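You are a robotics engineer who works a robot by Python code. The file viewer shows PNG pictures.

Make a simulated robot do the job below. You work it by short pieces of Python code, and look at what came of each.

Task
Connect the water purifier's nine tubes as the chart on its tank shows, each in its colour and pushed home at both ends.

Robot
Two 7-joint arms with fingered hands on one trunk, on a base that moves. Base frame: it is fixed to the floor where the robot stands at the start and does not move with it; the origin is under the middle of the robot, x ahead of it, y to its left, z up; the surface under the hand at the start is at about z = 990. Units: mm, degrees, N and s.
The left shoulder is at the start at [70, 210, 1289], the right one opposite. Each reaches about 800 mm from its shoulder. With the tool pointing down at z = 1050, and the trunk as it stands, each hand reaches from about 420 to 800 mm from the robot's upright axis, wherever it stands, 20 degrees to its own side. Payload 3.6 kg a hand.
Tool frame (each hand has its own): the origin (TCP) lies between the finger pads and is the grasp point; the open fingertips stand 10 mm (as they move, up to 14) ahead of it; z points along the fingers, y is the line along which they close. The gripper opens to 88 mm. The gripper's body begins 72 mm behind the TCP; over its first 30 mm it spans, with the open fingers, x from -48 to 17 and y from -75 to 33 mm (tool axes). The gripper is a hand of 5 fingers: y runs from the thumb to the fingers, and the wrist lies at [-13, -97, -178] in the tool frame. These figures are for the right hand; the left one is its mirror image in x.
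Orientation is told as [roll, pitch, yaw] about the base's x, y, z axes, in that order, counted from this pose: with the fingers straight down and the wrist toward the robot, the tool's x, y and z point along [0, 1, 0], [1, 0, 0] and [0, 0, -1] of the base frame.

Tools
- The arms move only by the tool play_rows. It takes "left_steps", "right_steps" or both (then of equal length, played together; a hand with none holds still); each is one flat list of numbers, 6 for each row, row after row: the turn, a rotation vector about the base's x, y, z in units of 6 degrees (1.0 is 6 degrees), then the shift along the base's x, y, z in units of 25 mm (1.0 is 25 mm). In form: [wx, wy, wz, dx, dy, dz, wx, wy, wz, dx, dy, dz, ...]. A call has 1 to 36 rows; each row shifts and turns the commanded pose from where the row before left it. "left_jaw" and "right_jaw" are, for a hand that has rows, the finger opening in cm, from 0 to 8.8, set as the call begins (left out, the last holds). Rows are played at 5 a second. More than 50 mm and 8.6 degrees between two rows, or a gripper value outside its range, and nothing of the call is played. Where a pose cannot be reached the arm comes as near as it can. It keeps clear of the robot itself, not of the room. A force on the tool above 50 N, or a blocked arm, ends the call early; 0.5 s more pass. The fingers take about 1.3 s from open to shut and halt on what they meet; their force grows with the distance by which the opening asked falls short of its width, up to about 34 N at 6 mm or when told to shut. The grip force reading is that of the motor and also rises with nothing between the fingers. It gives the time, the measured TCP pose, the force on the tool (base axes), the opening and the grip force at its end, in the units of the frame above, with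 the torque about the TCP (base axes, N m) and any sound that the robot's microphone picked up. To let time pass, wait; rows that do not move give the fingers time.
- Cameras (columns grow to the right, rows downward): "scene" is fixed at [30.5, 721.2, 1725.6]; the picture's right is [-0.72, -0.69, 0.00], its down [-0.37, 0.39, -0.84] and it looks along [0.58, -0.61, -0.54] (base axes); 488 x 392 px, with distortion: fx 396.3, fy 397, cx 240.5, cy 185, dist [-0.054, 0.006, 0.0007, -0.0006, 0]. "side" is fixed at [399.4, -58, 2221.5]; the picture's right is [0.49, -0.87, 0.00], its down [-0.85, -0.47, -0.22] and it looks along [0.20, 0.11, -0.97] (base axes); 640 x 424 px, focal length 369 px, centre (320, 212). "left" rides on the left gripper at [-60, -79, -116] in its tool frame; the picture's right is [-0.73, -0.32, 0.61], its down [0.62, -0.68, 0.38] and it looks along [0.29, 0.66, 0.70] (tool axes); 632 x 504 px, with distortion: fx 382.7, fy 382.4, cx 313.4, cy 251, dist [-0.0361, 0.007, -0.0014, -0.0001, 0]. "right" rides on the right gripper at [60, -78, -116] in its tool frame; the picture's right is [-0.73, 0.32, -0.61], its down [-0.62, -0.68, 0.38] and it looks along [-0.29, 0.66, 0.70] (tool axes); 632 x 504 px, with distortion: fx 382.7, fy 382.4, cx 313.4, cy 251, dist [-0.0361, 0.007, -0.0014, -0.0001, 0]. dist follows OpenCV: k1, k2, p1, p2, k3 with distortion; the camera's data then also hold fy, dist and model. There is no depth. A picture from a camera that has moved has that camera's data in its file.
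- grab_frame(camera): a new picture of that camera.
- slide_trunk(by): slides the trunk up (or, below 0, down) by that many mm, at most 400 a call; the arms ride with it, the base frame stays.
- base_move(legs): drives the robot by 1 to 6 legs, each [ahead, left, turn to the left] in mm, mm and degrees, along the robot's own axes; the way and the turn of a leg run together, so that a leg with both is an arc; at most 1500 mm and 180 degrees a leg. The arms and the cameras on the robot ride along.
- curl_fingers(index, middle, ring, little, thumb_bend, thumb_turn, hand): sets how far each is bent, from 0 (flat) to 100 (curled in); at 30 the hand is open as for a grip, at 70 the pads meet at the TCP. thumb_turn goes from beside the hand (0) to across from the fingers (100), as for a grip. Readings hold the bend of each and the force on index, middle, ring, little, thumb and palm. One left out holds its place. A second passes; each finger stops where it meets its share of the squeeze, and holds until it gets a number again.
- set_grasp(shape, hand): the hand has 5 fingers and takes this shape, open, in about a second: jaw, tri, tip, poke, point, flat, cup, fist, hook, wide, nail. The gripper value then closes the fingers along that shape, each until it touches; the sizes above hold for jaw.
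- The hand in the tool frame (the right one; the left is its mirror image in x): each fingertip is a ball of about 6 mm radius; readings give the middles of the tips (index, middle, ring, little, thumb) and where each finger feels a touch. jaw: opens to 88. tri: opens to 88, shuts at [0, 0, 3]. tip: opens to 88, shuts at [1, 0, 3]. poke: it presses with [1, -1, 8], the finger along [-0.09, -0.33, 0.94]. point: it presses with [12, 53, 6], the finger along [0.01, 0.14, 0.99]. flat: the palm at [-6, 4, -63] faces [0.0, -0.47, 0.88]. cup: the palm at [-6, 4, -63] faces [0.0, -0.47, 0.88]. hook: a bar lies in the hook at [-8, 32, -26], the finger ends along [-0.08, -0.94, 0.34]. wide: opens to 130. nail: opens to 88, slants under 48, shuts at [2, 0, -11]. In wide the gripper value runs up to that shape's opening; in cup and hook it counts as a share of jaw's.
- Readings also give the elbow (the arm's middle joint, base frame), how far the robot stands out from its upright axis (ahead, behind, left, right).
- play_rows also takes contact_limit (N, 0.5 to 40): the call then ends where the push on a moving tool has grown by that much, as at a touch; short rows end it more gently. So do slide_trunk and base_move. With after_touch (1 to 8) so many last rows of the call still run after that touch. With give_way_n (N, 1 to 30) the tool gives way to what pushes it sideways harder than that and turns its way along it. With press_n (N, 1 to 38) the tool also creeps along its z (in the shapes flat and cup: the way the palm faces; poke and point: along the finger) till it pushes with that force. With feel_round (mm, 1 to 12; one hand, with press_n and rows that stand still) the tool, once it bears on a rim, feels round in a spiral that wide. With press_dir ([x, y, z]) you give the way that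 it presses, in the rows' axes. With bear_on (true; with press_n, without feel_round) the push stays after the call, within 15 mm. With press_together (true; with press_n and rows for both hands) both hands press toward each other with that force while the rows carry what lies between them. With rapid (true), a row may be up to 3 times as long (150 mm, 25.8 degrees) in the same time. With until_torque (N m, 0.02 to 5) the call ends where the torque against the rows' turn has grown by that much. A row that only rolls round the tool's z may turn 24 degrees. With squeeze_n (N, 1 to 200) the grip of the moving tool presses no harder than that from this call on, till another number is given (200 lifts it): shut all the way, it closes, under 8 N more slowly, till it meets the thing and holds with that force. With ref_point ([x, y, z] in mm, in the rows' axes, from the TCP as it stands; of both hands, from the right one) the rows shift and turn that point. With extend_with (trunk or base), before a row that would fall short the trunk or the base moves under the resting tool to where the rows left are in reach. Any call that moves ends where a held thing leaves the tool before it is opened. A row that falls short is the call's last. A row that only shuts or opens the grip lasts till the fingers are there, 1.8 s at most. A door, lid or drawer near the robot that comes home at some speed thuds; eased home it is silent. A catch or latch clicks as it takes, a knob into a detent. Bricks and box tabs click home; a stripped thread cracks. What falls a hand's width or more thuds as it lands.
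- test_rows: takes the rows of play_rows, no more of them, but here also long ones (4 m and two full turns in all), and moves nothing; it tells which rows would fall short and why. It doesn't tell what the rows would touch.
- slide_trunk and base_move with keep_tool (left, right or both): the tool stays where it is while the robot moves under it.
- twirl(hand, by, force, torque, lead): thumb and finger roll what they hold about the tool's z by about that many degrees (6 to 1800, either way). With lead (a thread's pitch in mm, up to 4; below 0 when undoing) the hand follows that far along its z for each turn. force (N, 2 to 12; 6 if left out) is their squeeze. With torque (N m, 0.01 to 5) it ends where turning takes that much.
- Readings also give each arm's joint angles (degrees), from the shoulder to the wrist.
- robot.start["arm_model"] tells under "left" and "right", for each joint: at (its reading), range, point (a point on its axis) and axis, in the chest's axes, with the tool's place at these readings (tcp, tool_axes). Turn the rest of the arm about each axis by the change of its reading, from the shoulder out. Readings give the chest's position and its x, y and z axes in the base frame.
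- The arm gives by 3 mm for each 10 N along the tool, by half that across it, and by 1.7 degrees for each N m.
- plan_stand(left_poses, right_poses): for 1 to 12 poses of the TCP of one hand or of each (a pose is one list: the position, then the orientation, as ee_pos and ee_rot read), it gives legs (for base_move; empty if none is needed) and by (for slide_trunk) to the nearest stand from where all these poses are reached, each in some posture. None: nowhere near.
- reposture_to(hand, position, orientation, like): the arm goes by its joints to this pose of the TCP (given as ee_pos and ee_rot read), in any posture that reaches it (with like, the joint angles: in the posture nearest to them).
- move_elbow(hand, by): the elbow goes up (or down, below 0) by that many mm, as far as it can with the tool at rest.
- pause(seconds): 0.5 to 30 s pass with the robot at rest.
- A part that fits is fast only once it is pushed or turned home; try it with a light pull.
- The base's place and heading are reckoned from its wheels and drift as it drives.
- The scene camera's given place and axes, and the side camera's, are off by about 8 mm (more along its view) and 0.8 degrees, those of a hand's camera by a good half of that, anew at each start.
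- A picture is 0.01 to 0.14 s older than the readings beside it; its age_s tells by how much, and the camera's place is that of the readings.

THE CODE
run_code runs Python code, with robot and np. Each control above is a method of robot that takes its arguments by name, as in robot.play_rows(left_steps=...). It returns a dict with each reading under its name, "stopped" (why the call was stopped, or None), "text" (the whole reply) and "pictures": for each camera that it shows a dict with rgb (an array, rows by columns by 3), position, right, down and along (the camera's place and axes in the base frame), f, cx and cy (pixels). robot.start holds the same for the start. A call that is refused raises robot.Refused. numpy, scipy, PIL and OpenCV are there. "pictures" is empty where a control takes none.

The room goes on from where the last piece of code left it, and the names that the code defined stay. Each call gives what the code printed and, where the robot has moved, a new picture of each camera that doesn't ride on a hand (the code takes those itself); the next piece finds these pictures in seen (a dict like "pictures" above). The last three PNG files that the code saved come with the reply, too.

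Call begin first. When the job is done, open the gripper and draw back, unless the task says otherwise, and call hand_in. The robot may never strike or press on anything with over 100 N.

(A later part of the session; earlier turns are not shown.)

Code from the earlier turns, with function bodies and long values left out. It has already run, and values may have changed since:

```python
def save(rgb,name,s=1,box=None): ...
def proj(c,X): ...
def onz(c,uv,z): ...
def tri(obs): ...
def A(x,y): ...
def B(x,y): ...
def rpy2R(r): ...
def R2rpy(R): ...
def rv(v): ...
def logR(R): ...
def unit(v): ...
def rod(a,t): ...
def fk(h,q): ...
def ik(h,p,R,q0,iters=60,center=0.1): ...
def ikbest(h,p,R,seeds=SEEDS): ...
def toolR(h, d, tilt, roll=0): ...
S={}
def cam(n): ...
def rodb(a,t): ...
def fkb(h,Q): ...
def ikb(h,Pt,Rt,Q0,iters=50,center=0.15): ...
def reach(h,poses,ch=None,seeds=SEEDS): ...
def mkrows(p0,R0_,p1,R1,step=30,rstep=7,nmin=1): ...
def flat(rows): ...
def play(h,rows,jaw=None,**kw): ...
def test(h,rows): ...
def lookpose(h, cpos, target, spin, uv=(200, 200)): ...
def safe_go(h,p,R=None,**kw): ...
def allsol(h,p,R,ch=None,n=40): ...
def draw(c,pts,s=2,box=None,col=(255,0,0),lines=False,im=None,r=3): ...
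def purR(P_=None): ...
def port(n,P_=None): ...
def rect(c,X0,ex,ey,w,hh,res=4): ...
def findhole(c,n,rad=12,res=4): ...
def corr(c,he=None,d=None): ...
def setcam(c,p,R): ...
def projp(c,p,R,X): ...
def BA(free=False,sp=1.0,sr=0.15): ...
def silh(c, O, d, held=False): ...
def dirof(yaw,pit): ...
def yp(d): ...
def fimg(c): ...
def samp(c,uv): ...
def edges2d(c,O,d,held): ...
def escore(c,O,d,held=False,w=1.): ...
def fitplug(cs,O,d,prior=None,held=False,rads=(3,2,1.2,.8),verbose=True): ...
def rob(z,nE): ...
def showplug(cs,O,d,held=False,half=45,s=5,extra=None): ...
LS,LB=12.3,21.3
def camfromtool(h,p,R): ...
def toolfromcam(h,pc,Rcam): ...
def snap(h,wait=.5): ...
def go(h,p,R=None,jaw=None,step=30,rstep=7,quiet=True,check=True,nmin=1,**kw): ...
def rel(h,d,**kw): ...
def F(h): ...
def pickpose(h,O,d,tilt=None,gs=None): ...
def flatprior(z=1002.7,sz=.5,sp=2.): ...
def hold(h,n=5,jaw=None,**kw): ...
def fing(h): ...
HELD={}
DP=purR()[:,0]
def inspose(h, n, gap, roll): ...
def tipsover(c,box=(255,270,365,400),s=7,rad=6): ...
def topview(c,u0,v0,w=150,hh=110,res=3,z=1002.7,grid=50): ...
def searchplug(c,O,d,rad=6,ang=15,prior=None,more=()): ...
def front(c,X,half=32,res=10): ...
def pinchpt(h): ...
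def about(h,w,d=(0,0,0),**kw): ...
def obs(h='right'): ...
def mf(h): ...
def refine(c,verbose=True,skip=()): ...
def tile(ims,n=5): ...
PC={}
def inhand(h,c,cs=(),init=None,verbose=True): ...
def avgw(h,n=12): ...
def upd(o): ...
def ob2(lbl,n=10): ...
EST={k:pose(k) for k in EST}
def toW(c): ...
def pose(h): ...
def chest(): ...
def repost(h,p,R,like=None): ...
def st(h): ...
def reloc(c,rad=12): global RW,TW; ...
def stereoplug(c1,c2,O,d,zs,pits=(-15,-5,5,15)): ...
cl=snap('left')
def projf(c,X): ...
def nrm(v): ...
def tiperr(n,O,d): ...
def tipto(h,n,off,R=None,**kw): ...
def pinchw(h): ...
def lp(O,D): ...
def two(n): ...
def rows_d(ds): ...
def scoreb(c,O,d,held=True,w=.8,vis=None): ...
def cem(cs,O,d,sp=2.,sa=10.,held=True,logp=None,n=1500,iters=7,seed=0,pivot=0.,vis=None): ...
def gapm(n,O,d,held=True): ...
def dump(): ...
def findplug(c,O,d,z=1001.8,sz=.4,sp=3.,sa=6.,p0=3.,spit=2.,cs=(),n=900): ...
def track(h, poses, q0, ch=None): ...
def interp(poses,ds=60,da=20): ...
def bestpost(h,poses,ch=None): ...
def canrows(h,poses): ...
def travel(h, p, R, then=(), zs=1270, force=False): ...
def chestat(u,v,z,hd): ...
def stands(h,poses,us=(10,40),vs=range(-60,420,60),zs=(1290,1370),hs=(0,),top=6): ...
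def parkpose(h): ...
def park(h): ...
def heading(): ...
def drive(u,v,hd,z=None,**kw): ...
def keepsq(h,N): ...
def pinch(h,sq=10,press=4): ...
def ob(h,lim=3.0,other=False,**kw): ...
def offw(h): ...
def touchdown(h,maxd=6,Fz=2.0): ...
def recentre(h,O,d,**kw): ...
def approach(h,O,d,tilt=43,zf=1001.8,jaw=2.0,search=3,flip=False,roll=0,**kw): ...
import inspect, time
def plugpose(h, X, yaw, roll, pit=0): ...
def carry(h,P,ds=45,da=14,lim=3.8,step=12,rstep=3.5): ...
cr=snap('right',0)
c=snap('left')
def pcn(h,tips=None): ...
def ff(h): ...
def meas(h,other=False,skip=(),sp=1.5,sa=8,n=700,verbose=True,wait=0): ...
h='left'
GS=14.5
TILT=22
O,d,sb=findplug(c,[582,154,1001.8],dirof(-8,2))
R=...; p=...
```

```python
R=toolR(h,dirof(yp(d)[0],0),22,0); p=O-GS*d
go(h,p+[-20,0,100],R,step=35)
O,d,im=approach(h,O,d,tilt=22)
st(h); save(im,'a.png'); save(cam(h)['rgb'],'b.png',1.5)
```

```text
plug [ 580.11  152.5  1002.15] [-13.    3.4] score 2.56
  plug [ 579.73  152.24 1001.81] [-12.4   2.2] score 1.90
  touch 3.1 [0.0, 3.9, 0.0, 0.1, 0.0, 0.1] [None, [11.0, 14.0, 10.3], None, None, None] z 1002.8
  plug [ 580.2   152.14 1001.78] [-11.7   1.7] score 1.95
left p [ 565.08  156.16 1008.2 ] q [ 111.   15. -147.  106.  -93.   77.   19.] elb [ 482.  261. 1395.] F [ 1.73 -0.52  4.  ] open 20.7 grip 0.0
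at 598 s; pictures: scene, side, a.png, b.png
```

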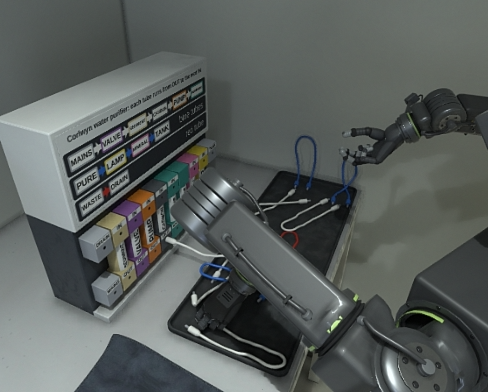

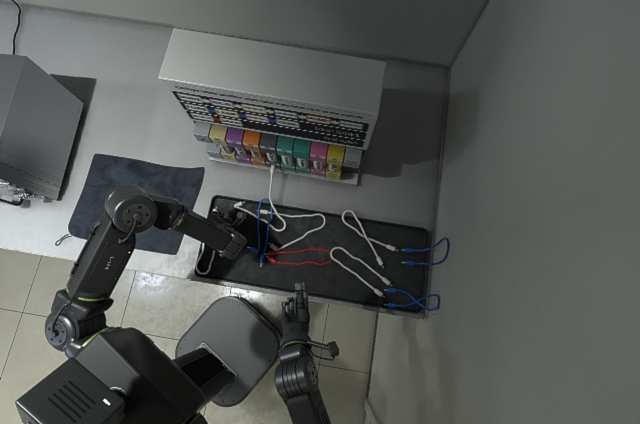

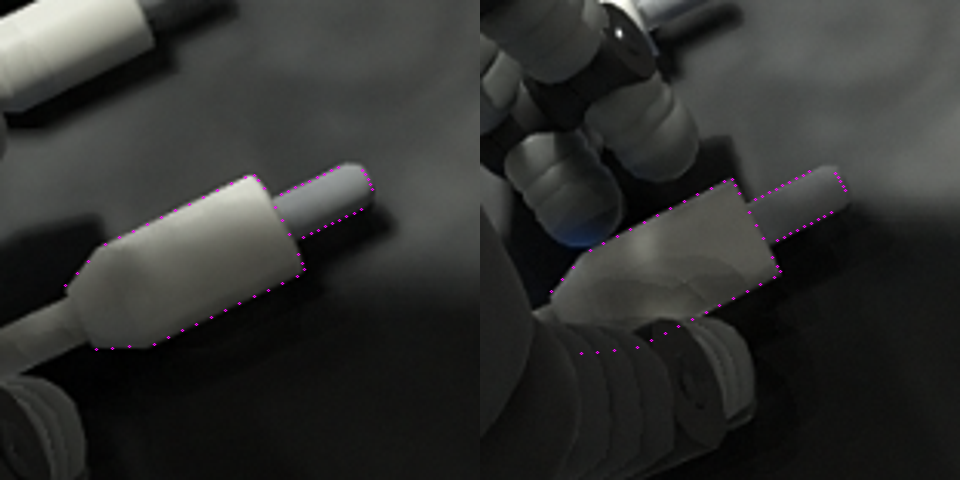

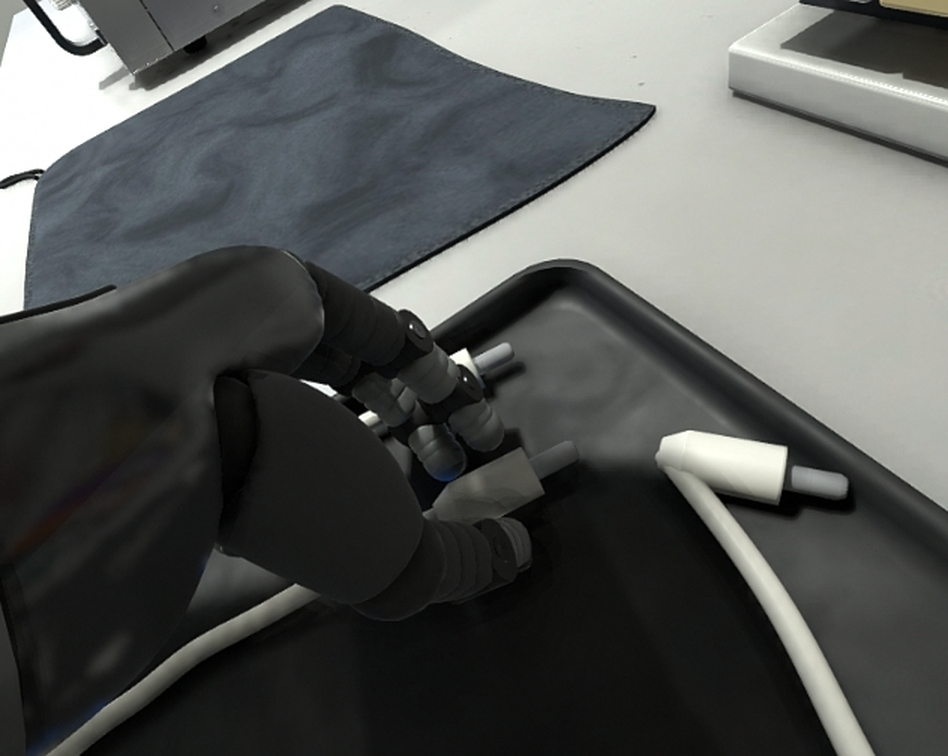

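```python
hold(h,7,jaw=0,squeeze_n=8); HELD.pop(h,None); ims=[]
O,d,cs=ob(h,9); print(S[h+'_fingertips'],S.get(h+'_touch'))
rel(h,[0,0,12],step=6); O,d,cs=ob(h,9); print(S[h+'_fingertips'],S.get(h+'_touch'))
hold(h,10); O,d,cs=ob(h,9)
hold(h,10); O,d,cs=ob(h,9); print(S[h+'_fingertips'],S.get(h+'_touch'))
save(tile(ims,4),'a.png',.8)
```

```text
t600 tip [ 592.9  150.6 1004.3] yp [-10.3   4. ] tilt 17.9 side 2.1 s 15.2 out 3.5 sc 1.72 ff 2.9 6.6 6.2 op 8.7
[[-6.6, 8.8, 2.9], [7.0, 9.8, 4.1], [21.5, -6.4, -51.9], [29.9, -6.2, -56.8], [0.1, -10.7, 1.9]] [[-6.2, 5.3, 4.8], [7.7, 6.4, 5.8], None, None, [0.2, -7.3, 3.6]]
  t601 tip [ 593.4  150.4 1012.3] yp [-8.   3.4] tilt 18.4 side 4.2 s 14.9 out 5.1 sc 1.43 ff 0.6 3.6 4.1 op 8.7
[[-7.7, 7.4, 1.8], [7.9, 9.3, 3.9], [19.7, -5.1, -54.8], [30.1, -5.1, -59.2], [0.1, -10.7, 1.9]] [[-6.1, 5.0, 5.8], [6.8, 5.2, 4.9], None, None, [1.1, -7.2, 3.3]]
  t603 tip [ 592.9  148.6 1012.8] yp [-9.8  2.3] tilt 19.6 side 2.5 s 15.2 out 4.6 sc 1.41 ff 0.4 3.9 4.4 op 8.3
  t606 tip [ 593.   148.7 1012.8] yp [-9.6  2.6] tilt 19.3 side 2.6 s 15.3 out 4.8 sc 1.41 ff 0.3 3.9 4.4 op 8.3
[[-7.7, 7.4, 1.8], [6.4, 8.9, 3.1], [21.5, -4.4, -54.8], [30.1, -5.1, -59.2], [1.3, -11.8, 1.0]] [[-6.7, 4.4, 5.4], [6.9, 5.1, 5.2], None, None, [1.6, -7.4, 4.0]]
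at 606 s; pictures: scene, side, a.png
```

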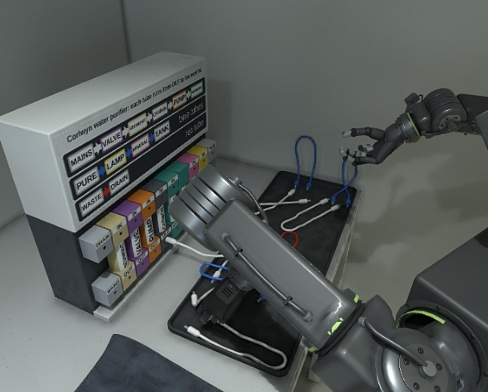

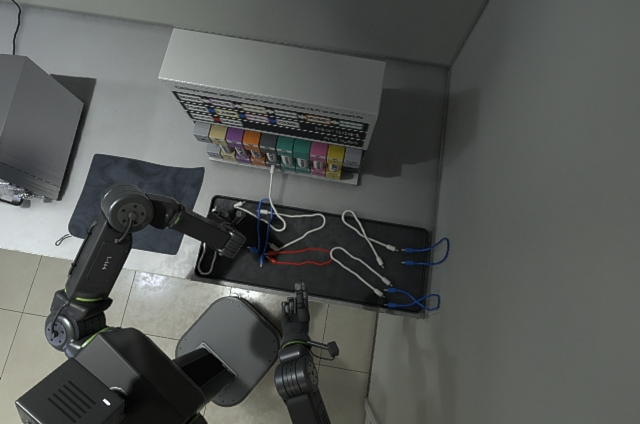

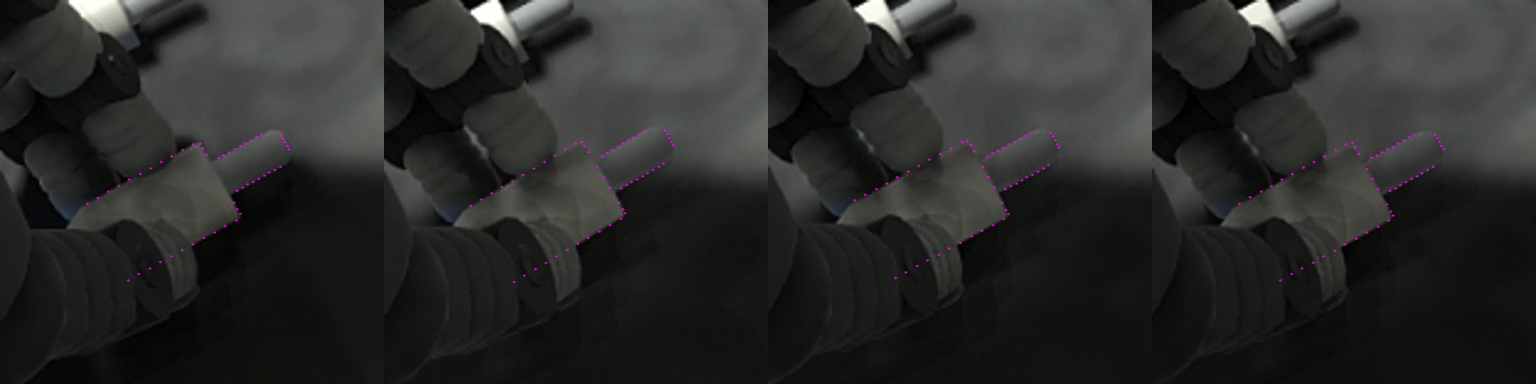

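```python
ims=[]
for k in range(4):
    rel(h,[0,0,20],step=8); O,d,cs=ob(h,7.5); print(S.get(h+'_touch'))
save(tile(ims,4),'a.png',.8); save(cs[0]['rgb'],'b.png',1.5); save(cam('scene')['rgb'],'c.png',4,(120,220,320,392))
```

```text
t607 tip [ 588.4  160.6 1053.2] yp [12.4 20.9] tilt -0.9 side 22.9 s 15.5 out -9.4 sc 1.32 ff 0.8 4.0 4.4 op 6.4
[[-5.6, 5.2, 6.3], [7.0, 5.3, 5.2], None, None, [1.8, -6.6, 3.6]]
  t608 tip [ 586.8  158.7 1074.9] yp [ 5.1 26.3] tilt -5.5 side 15.5 s 15.4 out -8.1 sc 1.39 ff 1.0 3.9 4.4 op 5.9
[[-5.6, 5.4, 5.5], [6.9, 5.1, 5.2], None, None, [2.1, -7.5, 3.7]]
  t609 tip [ 587.9  152.1 1094.4] yp [-10.7  13.2] tilt 8.8 side 1.6 s 13.8 out -12.4 sc 1.44 ff 0.9 3.6 4.1 op 8.8
[[-6.1, 4.6, 6.1], [6.7, 5.2, 4.7], None, None, [1.8, -6.7, 4.4]]
STOPPED: stopped in row 3 (left hand): the held thing left the tool; the commanded pose is now the 
HEARD thud
Traceback (most recent call last):
  File "code106", line 3, in <module>
    rel(h,[0,0,20],step=8); O,d,cs=ob(h,7.5); print(S.get(h+'_touch'))
    ~~~^^^^^^^^^^^^^^^^^^^
  File "code22", line 30, in rel
    def rel(h,d,**kw): return go(h,EST[h][0]+np.array(d,float),EST[h][1],**kw)
                              ~~^^^^^^^^^^^^^^^^^^^^^^^^^^^^^^^^^^^^^^^^^^^^^^
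  File "code22", line 28, in go
    if o['stopped'] and 'contact_limit' not in kw: raise RuntimeError('stopped '+o['text'])
                                                   ^^^^^^^^^^^^^^^^^^^^^^^^^^^^^^^^^^^^^^^^
RuntimeError: stopped time: 610.9
left_ee_pos: [476.0, 337.0, 1098.7]
left_ee_rot: [-22.0, 0.1, 97.6]
left_wrist_force: [-0.7, -0.2, -0.4]
left_moment: [-0.01, -0.05, 0.05]
left_opening: 0.0
left_grasp_force: 2.4
left_shape: tri
left_bend: [69.0, 71.0, 95.0, 96.0, 70.0, 100.0]
left_finger forces: [0.0, 0.0, 0.1, 0.0, 0.0, 0.1]
left_fingertips: [[-8.3, 5.2, 4.4], [7.7, 2.8, 3.2], [20.3, -6.9, -47.0], [30.1, -6.9, -52.6], [-0.2, -7.2, 2.6]]
left_joint angles: [126.2, 16.6, -146.7, 111.1, -83.5, 79.4, 12.1]
left_elbow: [330.2, 420.9, 1471.0]
right_ee_pos: [402.0, -12.4, 1341.5]
right_ee_rot: [-112.3, 89.9, 100.8]
right_wrist_force: [0.2, -0.5, -0.4]
right_moment: [-0.02, 0.01, 0.02]
right_opening: 24.8
right_grasp_force: 0.2
right_shape: tri
right_bend: [58.0, 58.0, 95.0, 96.0, 59.0, 100.0]
right_finger forces: [0.0, 0.0, 0.1, 0.0, 0.0, 0.1]
right_fingertips: [[7.2, 18.6, 3.1], [-7.3, 18.1, 2.9], [-20.9, -6.0, -45.7], [-29.2, -7.1, -52.1], [0.0, -19.6, 2.8]]
right_joint angles: [128.7, 68.2, -105.7, 130.0, -84.1, 46.2, 22.4]
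right_elbow: [35.6, -299.7, 1393.5]
left joints allow a turn about the tool's z of: [10.0, -170.0]
trunk travel left (down, up): [-848.0, 92.0]
robot x, y, heading: [-39.8, 212.8, -12.4]
stands out: [541.0, 267.0, 350.0, 553.0]
chest position: [-40.9, 212.8, 1311.6]
chest axes: [[0.9776, -0.2106, -0.0026], [0.2106, 0.9776, 0.0007], [0.0024, -0.0012, 1.0]]
heard: thud
stopped in row 3 (left hand): the held thing left the tool; the commanded pose is now the measured one
at 611 s; pictures: scene, side
```

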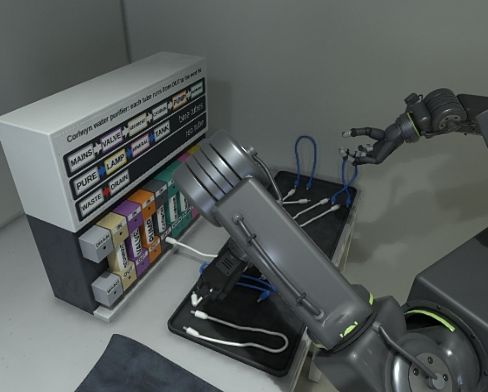

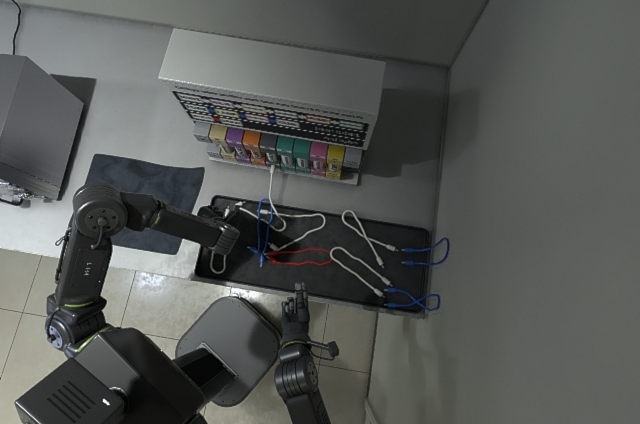

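```python
EST[h]=pose(h)
def curl(h,**kw):
    o=upd(robot.curl_fingers(hand=h,**kw)); return o
def tips(h): print('bend',S[h+'_bend'],'tips',S[h+'_fingertips'][0],S[h+'_fingertips'][1],S[h+'_fingertips'][2],S[h+'_fingertips'][4],'ff',S[h+'_finger forces'])
rel(h,[0,0,40])
o=curl(h,index=60,middle=0,ring=100,little=100,thumb_bend=60,thumb_turn=100); tips(h); print(o['text'][-400:])
curl(h,middle=0); tips(h)
for tt in (95,90,85):
    curl(h,thumb_turn=tt); tips(h)
curl(h,thumb_turn=100)
for m in (10,20,30,45,60,66,70,75,80):
    curl(h,middle=m); print(m,S[h+'_fingertips'][1],S[h+'_fingertips'][0])
curl(h,middle=0); curl(h,middle=0)
save(cam(h)['rgb'],'a.png',1.5)
```

```text
bend [67.0, 52.0, 100.0, 100.0, 60.0, 100.0] tips [-5.9, 3.9, 4.1] [9.1, 21.6, 9.0] [21.0, -7.6, -52.5] [-0.1, -18.3, 1.7] ff [0.1, 0.0, 0.0, 0.1, 0.0, 0.1]
9.2, -7.1, -52.1], [0.0, -19.6, 2.8]]
right_joint angles: [128.7, 68.2, -105.7, 129.9, -84.0, 46.2, 22.4]
right_elbow: [36.0, -299.4, 1392.3]
trunk travel left (down, up): [-848.0, 92.0]
robot x, y, heading: [-39.8, 212.8, -12.4]
stands out: [542.0, 267.0, 354.0, 553.0]
chest position: [-41.0, 212.8, 1311.5]
chest axes: [[0.9776, -0.2106, -0.0025], [0.2106, 0.9776, 0.0007], [0.0023, -0.0012, 1.0]]
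bend [68.0, 31.0, 100.0, 100.0, 59.0, 100.0] tips [-4.8, 6.3, 3.8] [9.4, 47.4, 7.9] [21.0, -7.6, -52.5] [-0.1, -18.3, 1.7] ff [0.1, 0.0, 0.1, 0.0, 0.0, 0.0]
bend [61.0, 13.0, 100.0, 100.0, 54.0, 97.0] tips [-4.7, 15.4, 3.9] [9.3, 74.0, -2.6] [21.0, -7.6, -52.5] [-5.4, -18.4, 2.0] ff [0.0, 0.0, 0.0, 0.0, 0.0, 0.1]
bend [59.0, 0.0, 100.0, 100.0, 55.0, 93.0] tips [-5.2, 16.4, 3.7] [8.7, 89.8, -16.4] [21.0, -7.6, -52.5] [-11.2, -18.7, 1.5] ff [0.0, 0.0, 0.1, 0.1, 0.0, 0.0]
bend [59.0, 0.0, 100.0, 100.0, 58.0, 90.0] tips [-5.2, 16.4, 3.7] [9.4, 90.6, -17.9] [21.0, -7.6, -52.5] [-16.2, -18.9, 2.2] ff [0.2, 0.1, 0.0, 0.0, 0.0, 0.0]
10 [9.1, 83.3, -10.4] [-5.2, 16.4, 3.7]
20 [8.6, 78.1, -5.0] [-5.2, 16.4, 3.7]
30 [8.9, 69.3, -0.4] [-5.2, 16.4, 3.7]
45 [9.9, 51.0, 5.6] [-5.2, 16.4, 3.7]
60 [9.8, 30.3, 9.7] [-5.2, 16.4, 3.7]
66 [9.7, 13.2, 5.8] [-5.2, 16.4, 3.7]
70 [10.3, 5.8, 2.5] [-5.2, 16.4, 3.7]
75 [9.1, -0.8, -1.5] [-5.2, 16.4, 3.7]
80 [9.1, -6.8, -8.8] [-5.2, 16.4, 3.7]
at 633 s; pictures: scene, side, a.png
```

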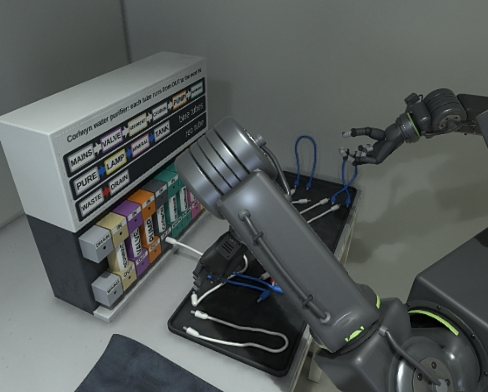

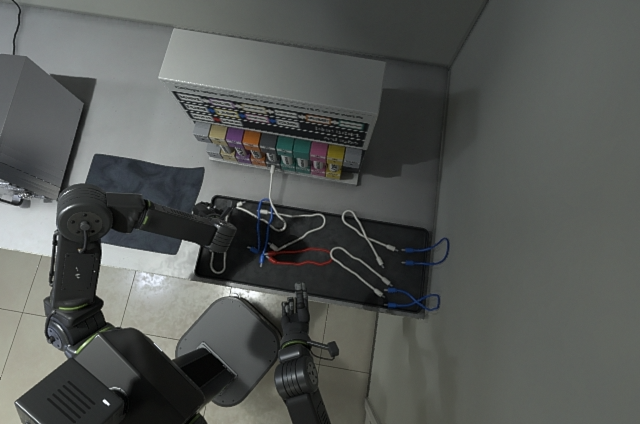

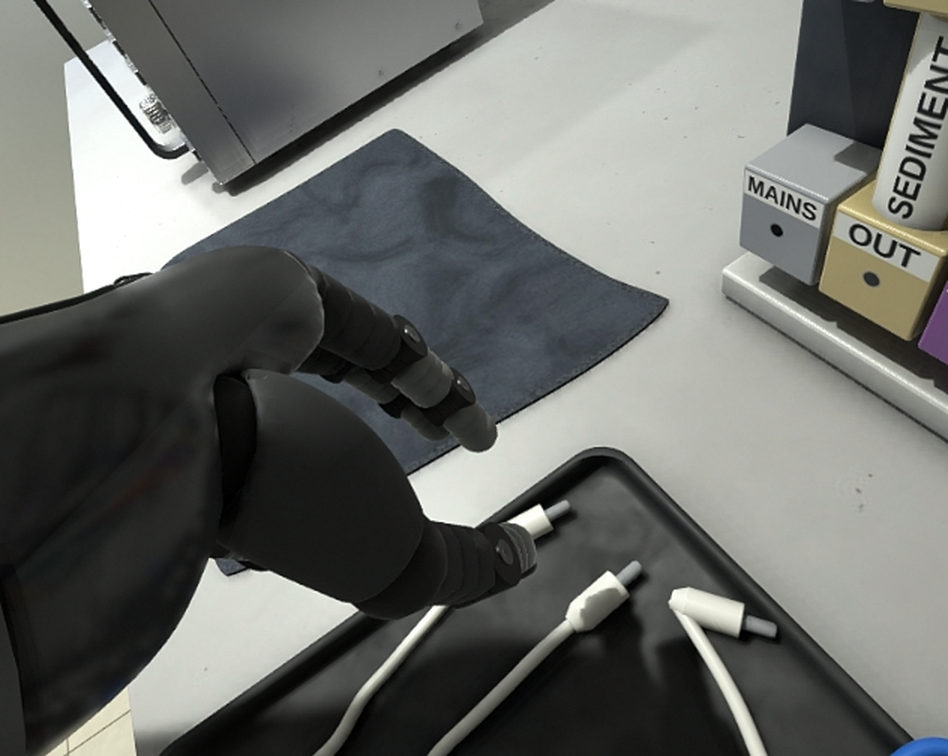

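```python
def settle(h,maxn=8,tol=.8):
    for k in range(maxn):
        b=np.array(S[h+'_fingertips']); hold(h,3)
        if np.abs(np.array(S[h+'_fingertips'])-b).max()<2.2: break
def ready(h,tt=97,ib=60,tb=60):
    hold(h,1,squeeze_n=20); curl(h,index=ib,middle=0,ring=100,little=100,thumb_bend=tb,thumb_turn=tt); settle(h); tips(h)
def PIN(h): return np.array([4.0*(1 if h=='right' else -1),-1.,2.8])
def pinchpt(h): return EST[h][0]+EST[h][1]@PIN(h)
def approach2(h,O,d,tilt=40,zf=1001.8,gs=11,search=3,roll=0,flip=False,**kw):
    def pp(O,d):
        dd=dirof(yp(d)[0],0)*(-1 if flip else 1); R=toolR(h,dd,tilt,roll); return O-gs*d-R@PIN(h),R,dd
    p,R,dd=pp(O,d)
    go(h,p+[0,0,24]-dd*22,R,step=20)
    c=snap(h); O,d,sb=findplug(c,O,d,zf,sp=search,**kw); a1=showplug([c],O,d)
    if sb<1.3: save(a1,'a.png'); raise RuntimeError('poor fit')
    p,R,dd=pp(O,d)
    go(h,p+[0,0,16],R,step=12)
    go(h,p+[0,0,6],R,step=4,contact_limit=3)
    c=snap(h); O,d,sb=findplug(c,O,d,zf,sp=1.0,sa=1.5,n=500,**kw)
    p,R,dd=pp(O,d)
    go(h,p+[0,0,1.5],R,step=1.5,contact_limit=3)
    touchdown(h)
    c=snap(h,0); O,d,sb=findplug(c,O,d,zf,sp=1.0,sa=2,n=500,**kw); e=O-gs*d-pinchpt(h); e[2]=0
    if np.linalg.norm(e)>.8: rel(h,e,step=1.5)
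    return O,d,np.hstack([a1,showplug([c],O,d)])
ready(h)
c=snap(h); save(topview(c,570,160,80,70,5),'b.png')
O,d,sb=findplug(c,[590,150,1001.8],dirof(-10,2),sp=6,sa=10,n=1500); save(showplug([c],O,d),'a.png')
R=toolR(h,dirof(yp(d)[0],0),40,0); p=O-11*d; print(canrows(h,[(p+[-20,0,30],R),(p,R),(p+[0,0,150],R)]))
```

```text
bend [59.0, 0.0, 100.0, 100.0, 53.0, 98.0] tips [-5.2, 16.4, 3.7] [9.3, 88.7, -15.8] [21.0, -7.6, -52.5] [-2.6, -18.5, 2.8] ff [0.1, 0.0, 0.0, 0.1, 0.0, 0.1]
  plug [ 595.08  153.55 1002.03] [3. 3.] score 2.75
(False, 'left hand would fall short: row 2, 3, 6, 7, 8 (row 2: joint 3, 6 at its end (1 is at the shoulder); short by 35.0 mm and 8.0 degrees; no clear posture reaches the last pose from here; it does with the base 71.0 mm ahead and 71.0 to the left; it does with the tool turned by [-11.0, -5.0, -10.0] degrees about the base axes; with extend_with the robot looks for a place from which the rows are in reach)')
at 637 s; pictures: scene, side, b.png, a.png
```

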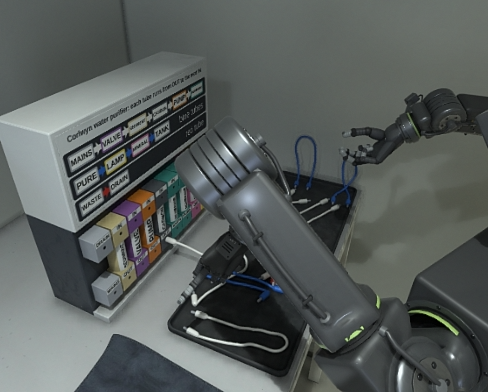

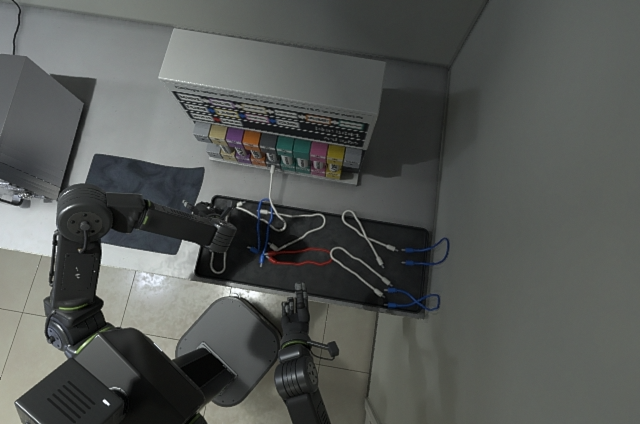

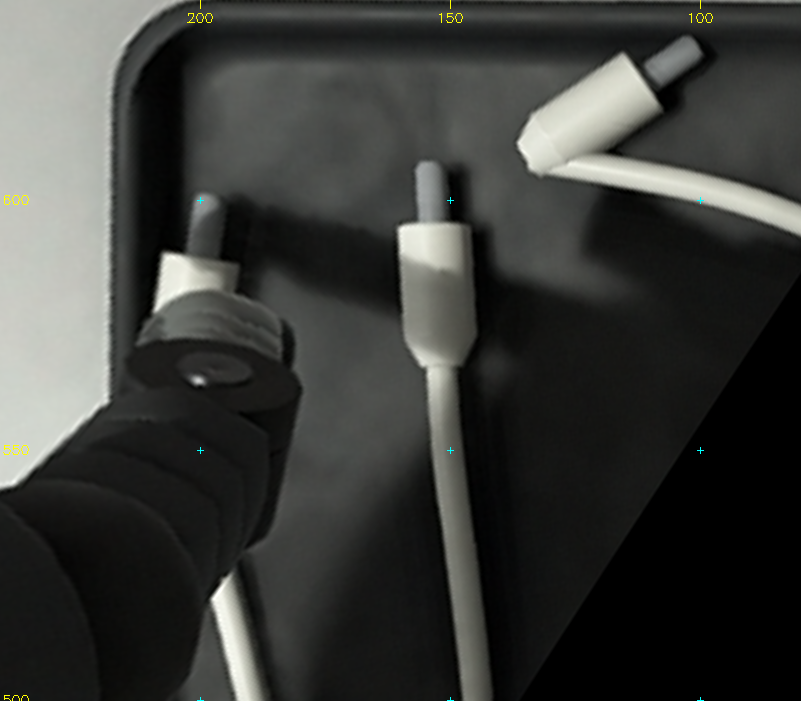

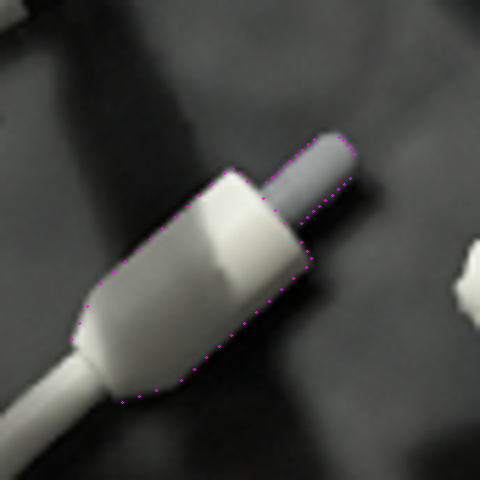

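```python
def ppose(h,X,yaw,tilt,roll=0):
    R=toolR(h,dirof(yaw,0),tilt,roll); return np.array(X,float)-R@PIN(h),R
def pathfor(h,O,yaw,n,roll,tilt=40,tilt2=45):
    X=np.array(O)-11*dirof(yaw,0); P=port(n)
    return interp([ppose(h,X+[0,0,100],yaw,tilt),ppose(h,X,yaw,tilt),ppose(h,X+[0,0,40],yaw,tilt),ppose(h,P-DP*90,-1.4,tilt2,roll),ppose(h,P-DP*8,-1.4,tilt2,roll)],90,25)
t0=time.time()
for hh in ('right',):
  for n in ('B0','B2'):
    for roll in (0,40,75):
        print(hh,n,roll,stands(hh,pathfor(hh,O,3,n,roll),us=(40,),vs=range(240,560,60),zs=(1300,1380),hs=(0,-15),top=4),round(time.time()-t0))
```

```text
right B0 0 [(10, 40, 540, 1380, -15), (9, 40, 540, 1300, -15), (7, 40, 480, 1380, -15), (7, 40, 480, 1300, -15)] 6
right B0 40 [(10, 40, 540, 1380, -15), (9, 40, 540, 1300, -15), (7, 40, 480, 1380, -15), (7, 40, 480, 1300, -15)] 12
right B0 75 [(9, 40, 540, 1300, -15), (7, 40, 480, 1300, -15), (6, 40, 420, 1300, -15), (5, 40, 420, 1380, -15)] 21
right B2 0 [(9, 40, 540, 1300, -15), (7, 40, 480, 1380, -15), (7, 40, 480, 1300, -15), (6, 40, 480, 1380, 0)] 27
right B2 40 [(9, 40, 540, 1300, -15), (7, 40, 480, 1380, -15), (7, 40, 480, 1300, -15), (6, 40, 420, 1300, -15)] 33
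right B2 75 [(6, 40, 420, 1300, -15), (5, 40, 360, 1300, -15), (4, 40, 360, 1380, -15), (3, 40, 300, 1300, -15)] 40
at 637 s; pictures: none, as the robot has not moved
```

```python
upd(robot.set_grasp(shape='tip',hand='left')); hold('left',3,jaw=2,squeeze_n=20)
park('left'); park('right')
drive(40,470,-12,1340,contact_limit=15)
cl=snap('left'); cr=snap('right',0); save(np.hstack([cl['rgb'],cr['rgb']]),'a.png',1.2)
```

```text
repost left hand would fall short: row 1, 2, 3 (row 1: joint 3, 6 at its end (1 is at the shoulder); short 
Traceback (most recent call last):
  File "code110", line 2, in <module>
    park('left'); park('right')
    ~~~~^^^^^^^^
  File "code75", line 14, in park
    if EST[h][0][2]<1200: go(h,[EST[h][0][0],EST[h][0][1],1230],R0_,step=40)
                          ~~^^^^^^^^^^^^^^^^^^^^^^^^^^^^^^^^^^^^^^^^^^^^^^^^
  File "code22", line 23, in go
    if 'every row is in reach' not in t['text']: raise RuntimeError('NOT REACHABLE '+t['text'].split('\n')[0])
                                                 ^^^^^^^^^^^^^^^^^^^^^^^^^^^^^^^^^^^^^^^^^^^^^^^^^^^^^^^^^^^^^
RuntimeError: NOT REACHABLE left hand would fall short: row 1, 2, 3 (row 1: joint 3, 6 at its end (1 is at the shoulder); short by 11.0 mm and 1.0 degrees; no clear posture reaches the last pose from here; it does with the base 100.0 mm ahead and 0.0 to the left; it does with the tool turned by [-14.0, -2.0, -6.0] degrees about the base axes; with extend_with the robot looks for a place from which the rows are in reach)
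at 640 s; pictures: scene, side
```

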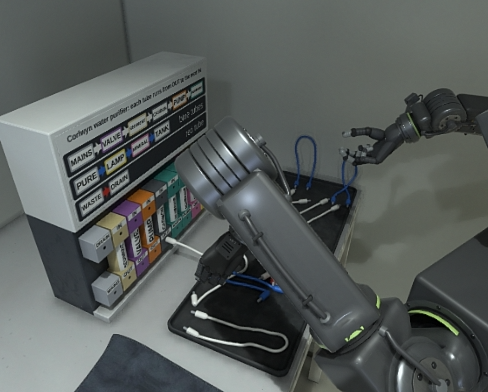

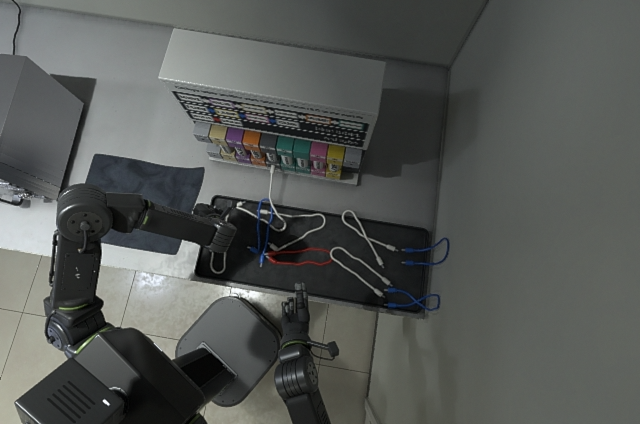

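```python
def park(h):
    p,R=parkpose(h); p0,R0_=EST[h]
    if np.linalg.norm(p-p0)<25 and np.linalg.norm(logR(R@R0_.T))<10: return
    if p0[0]>630: go(h,[620,p0[1],max(p0[2],min(1260,p0[2]+60))],R0_,step=35); p0,R0_=EST[h]
    if p0[2]<1090: go(h,[p0[0],p0[1],1090],R0_,step=35); p0,R0_=EST[h]
    w=logR(R@R0_.T)
    for fr in (0,.2,.4,.6):
        mid=(np.array([p0[0],p0[1],max(1240,p0[2])])+(p-p0)*[fr*.5,fr*.5,0],rv(w*fr)@R0_)
        ok,txt=canrows(h,[mid,(p,R)])
        if ok: go(h,*mid,step=40,check=False); go(h,p,R,step=45,rstep=8,check=False); return
    print('  repost',txt[:100])
    for fr in (0,.2,.4,.6):
        mid=(np.array([p0[0],p0[1],max(1230,p0[2])]),rv(w*fr)@R0_)
        if canrows(h,[mid])[0]: go(h,*mid,step=40,check=False); break
    repost(h,p,R,like=[100,60,-100,110,-80,45,0])
park('left'); park('right')
drive(40,470,-12,1340,contact_limit=15)
cl=snap('left'); cr=snap('right',0); save(np.hstack([cl['rgb'],cr['rgb']]),'a.png',1.2)
```

```text
chest [  43.24  465.03 1339.3 ] heading -12.6
at 654 s; pictures: scene, side, a.png
```

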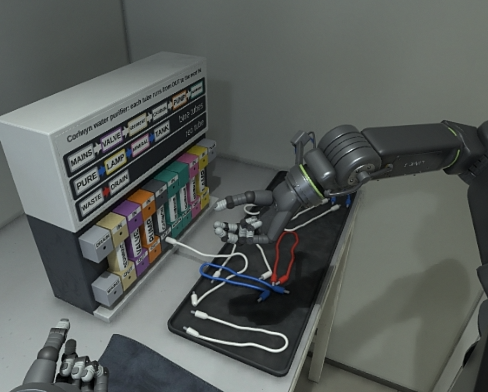

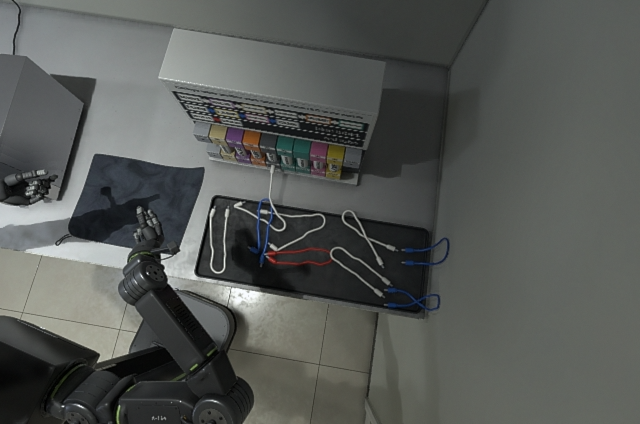

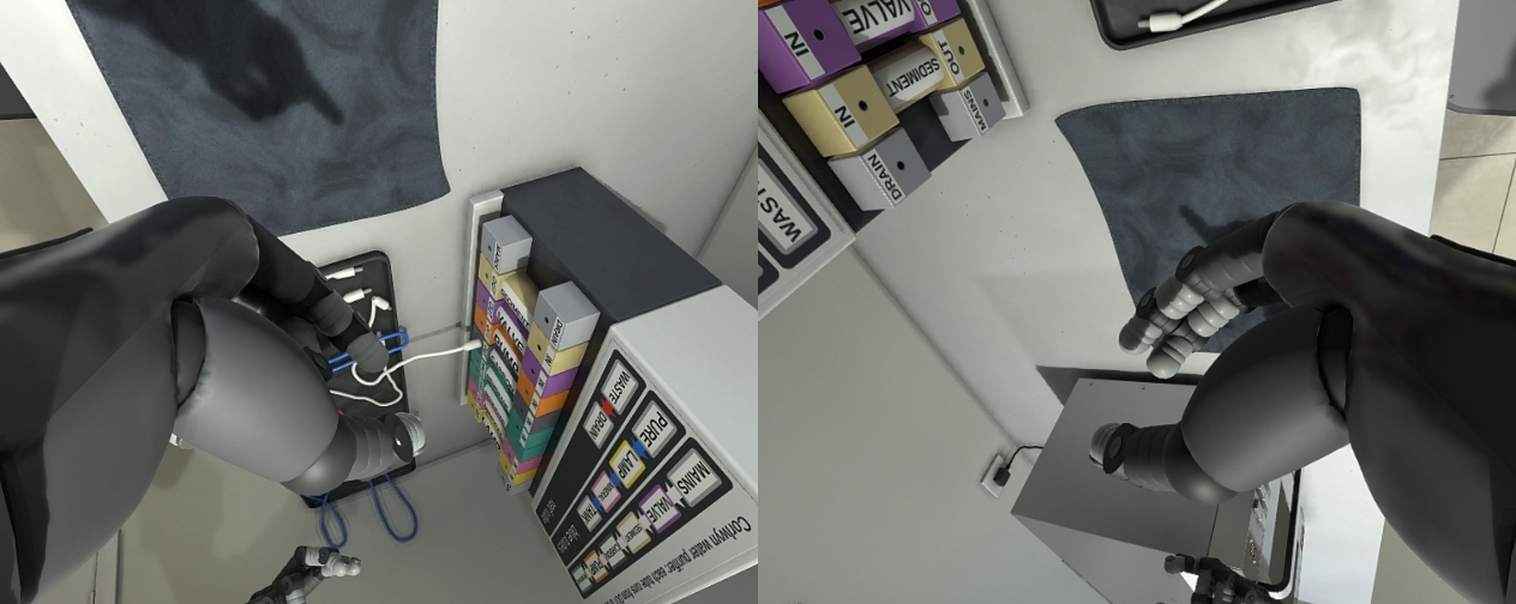

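```python
h='right'
reloc(cr); ready(h)
R=toolR(h,dirof(3,0),40,0); p=O-11*d
travel(h,p+[-20,0,110],R,then=[(p,R)])
c=snap(h); reloc(c); O,d,sb=findplug(c,O,d,sp=4)
for cp in ([640,420,1130],[680,410,1130],[600,440,1130]):
  for spin in (180,135,90):
    pl,Rl=lookpose('left',cp,[600,150,1020],spin); print(cp,spin,np.round(pl),np.round(bestpost('left',[(pl+[0,0,100],Rl),(pl,Rl)])[0]),canrows('left',[(pl+[0,0,100],Rl),(pl,Rl)])[0])
save(c['rgb'],'a.png',1.5)
```

```text
reloc 5 [ 1.3   5.9   0.57  0.   -0.02  0.07] res 0.07 chest [  43.87  470.6  1339.3 ]
bend [60.0, 0.0, 100.0, 100.0, 52.0, 98.0] tips [5.3, 16.9, 3.3] [-9.6, 89.1, -16.1] [-20.3, -8.1, -51.6] [3.4, -18.1, 2.9] ff [0.0, 0.0, 0.1, 0.1, 0.0, 0.1]
reloc 6 [-0.66  0.86  0.27 -0.01 -0.   -0.06] res 0.03 chest [  44.34  472.36 1339.9 ]
  plug [ 595.77  154.18 1001.98] [4.1 3.2] score 2.70
[640, 420, 1130] 180 [ 579.  281. 1122.] 50.0 True
[640, 420, 1130] 135 [ 560.  300. 1083.] 46.0 True
[640, 420, 1130] 90 [ 576.  314. 1041.] 30.0 True
[680, 410, 1130] 180 [ 599.  282. 1122.] 34.0 True
[680, 410, 1130] 135 [ 582.  303. 1083.] 30.0 True
[680, 410, 1130] 90 [ 601.  315. 1041.] 4.0 True
[600, 440, 1130] 180 [ 560.  293. 1125.] 41.0 True
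[600, 440, 1130] 135 [ 538.  308. 1086.] 42.0 True
[600, 440, 1130] 90 [ 553.  324. 1043.] 43.0 True
at 664 s; pictures: scene, side, a.png
```

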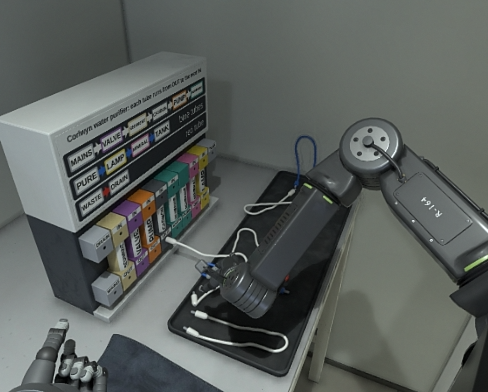

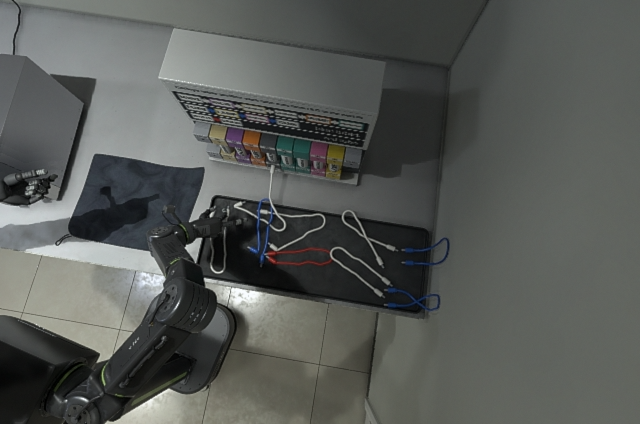

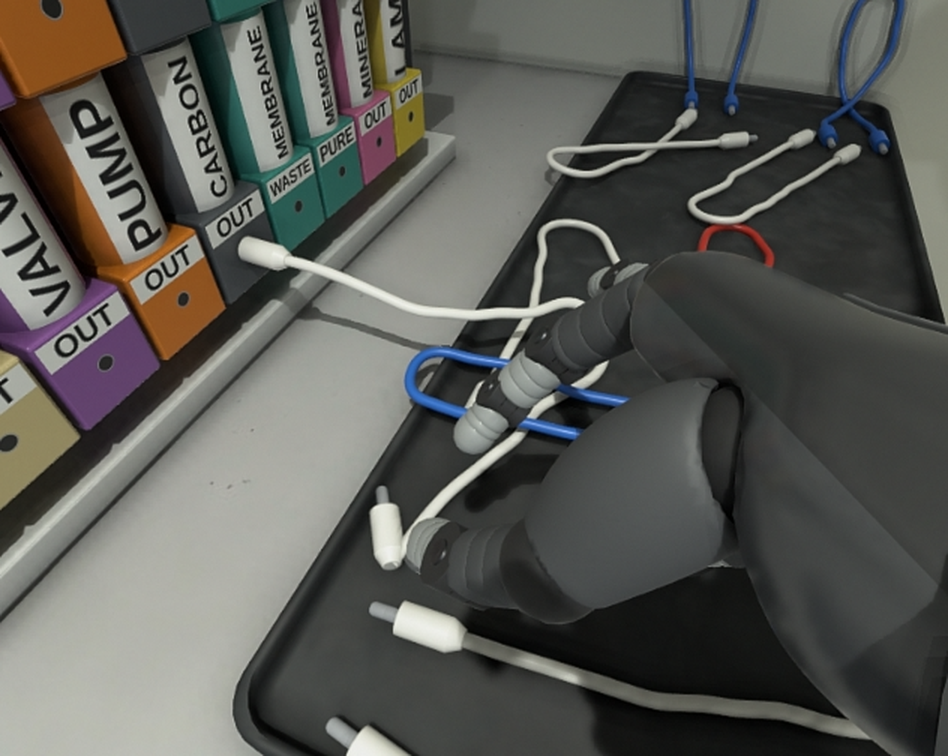

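```python
pl,Rl=lookpose('left',[690,440,1120],[620,150,1020],180)
go('left',pl+[0,0,100],Rl,step=40); go('left',pl,Rl)
O,d,im=approach2(h,O,d)
cl=snap('left',0); refine(cl); st(h); tips(h)
save(im,'a.png'); save(cl['rgb'],'b.png',1.5)
```

```text
plug [ 595.32  154.8  1001.89] [4.7 3.6] score 2.60
  plug [ 594.61  154.88 1001.96] [5.  3.4] score 2.32
  touch 3.9 [0.0, 0.0, 0.0, 0.0, 4.1, 0.0] [None, None, None, None, [-0.7, -19.3, 9.9]] z 1002.0
  plug [ 595.72  155.18 1002.12] [5.5 4. ] score 2.73
refine: holes []
right p [ 579.22  152.78 1002.4 ] q [  98.   21. -144.   98. -144.   70.   15.] elb [ 327.   93. 1358.] F [0.36 0.4  4.5 ] open 20.0 grip 1.8
bend [60.0, 0.0, 100.0, 100.0, 53.0, 98.0] tips [5.3, 16.9, 3.3] [-9.6, 89.1, -16.1] [-20.3, -8.1, -51.6] [4.1, -17.4, 2.6] ff [0.1, 0.1, 0.1, 0.1, 4.4, 0.0]
at 676 s; pictures: scene, side, a.png, b.png
```

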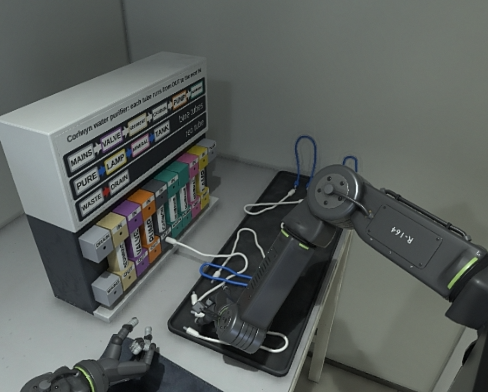

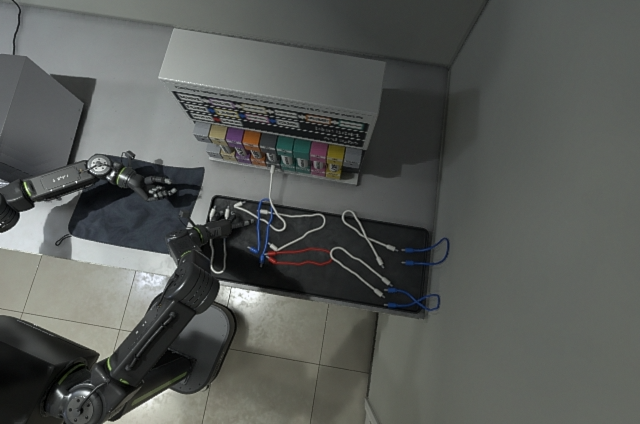

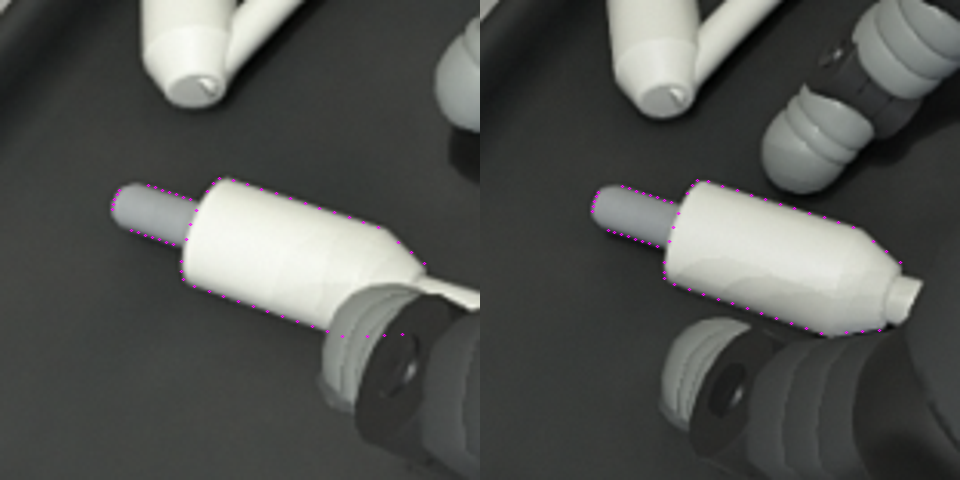

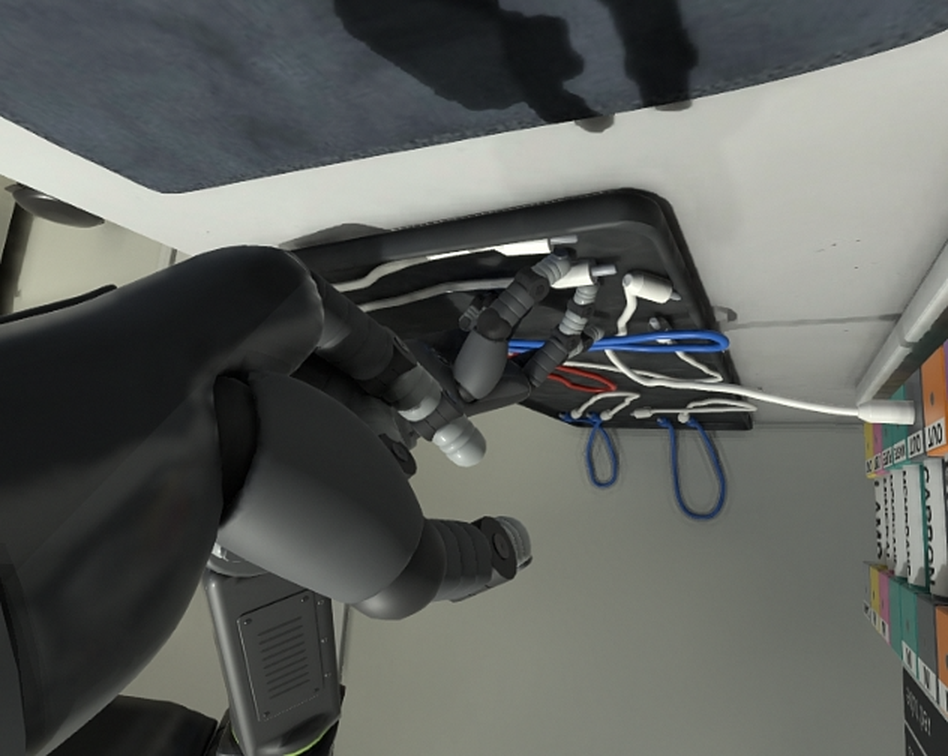

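```python
def info(h): print('   bend',S[h+'_bend'][:2],S[h+'_bend'][4:],'I',S[h+'_fingertips'][0],'M',S[h+'_fingertips'][1],'T',S[h+'_fingertips'][4],'ff',[S[h+'_finger forces'][i] for i in (0,1,4)],'touch',[x for x in S.get(h+'_touch',[]) if x])
def pcn(h,tips=None):
    tp=np.array(S[h+'_fingertips']); f=tp[0]
    if S[h+'_finger forces'][1]>.5 and tp[1][2]>-12: f=(tp[0]+tp[1])/2
    return (f+tp[4])/2,unit(f-tp[4])
rel(h,[0,0,.6]); hold(h,1,squeeze_n=7)
curl(h,index=72,thumb_bend=72); info(h); hold(h,4); info(h)
HELD.pop(h,None); GS=11; TILT=37; ims=[]
O,d,cs=ob(h,9,other=True)
rel(h,[0,0,18],step=6); info(h); O,d,cs=ob(h,9,other=True)
save(tile(ims,1),'a.png',.9)
```

```text
bend [64.0, 0.0] [49.0, 99.0] I [5.0, 12.6, 3.6] M [-9.6, 89.1, -16.1] T [2.1, -12.0, 1.8] ff [1.0, 0.1, 3.3] touch [[5.0, 6.9, 5.1], [-0.6, -11.0, 7.7]]
   bend [64.0, 0.0] [50.0, 99.0] I [5.0, 12.6, 3.6] M [-9.6, 89.1, -16.1] T [4.0, -12.3, 1.8] ff [2.0, 0.0, 3.1] touch [[4.4, 6.9, 3.8], [1.3, -8.3, 2.9]]
  t679 tip [ 607.2  155.9 1004. ] yp [6.3 4. ] tilt 36.1 side -1.4 s 10.0 out -0.0 sc 2.39 ff 2.0 0.0 3.1 op 8.2
   bend [63.0, 0.0] [66.0, 100.0] I [5.0, 12.6, 3.6] M [-9.6, 89.1, -16.1] T [2.0, -11.2, 2.0] ff [2.3, 0.0, 2.4] touch [[5.0, 8.6, 5.1], [1.8, -7.0, 2.6]]
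  t680 tip [ 606.6  154.5 1020.9] yp [10.   7.4] tilt 32.6 side -5.1 s 10.7 out 2.0 sc 2.48 ff 2.3 0.0 2.4 op 7.8
at 681 s; pictures: scene, side, a.png
```

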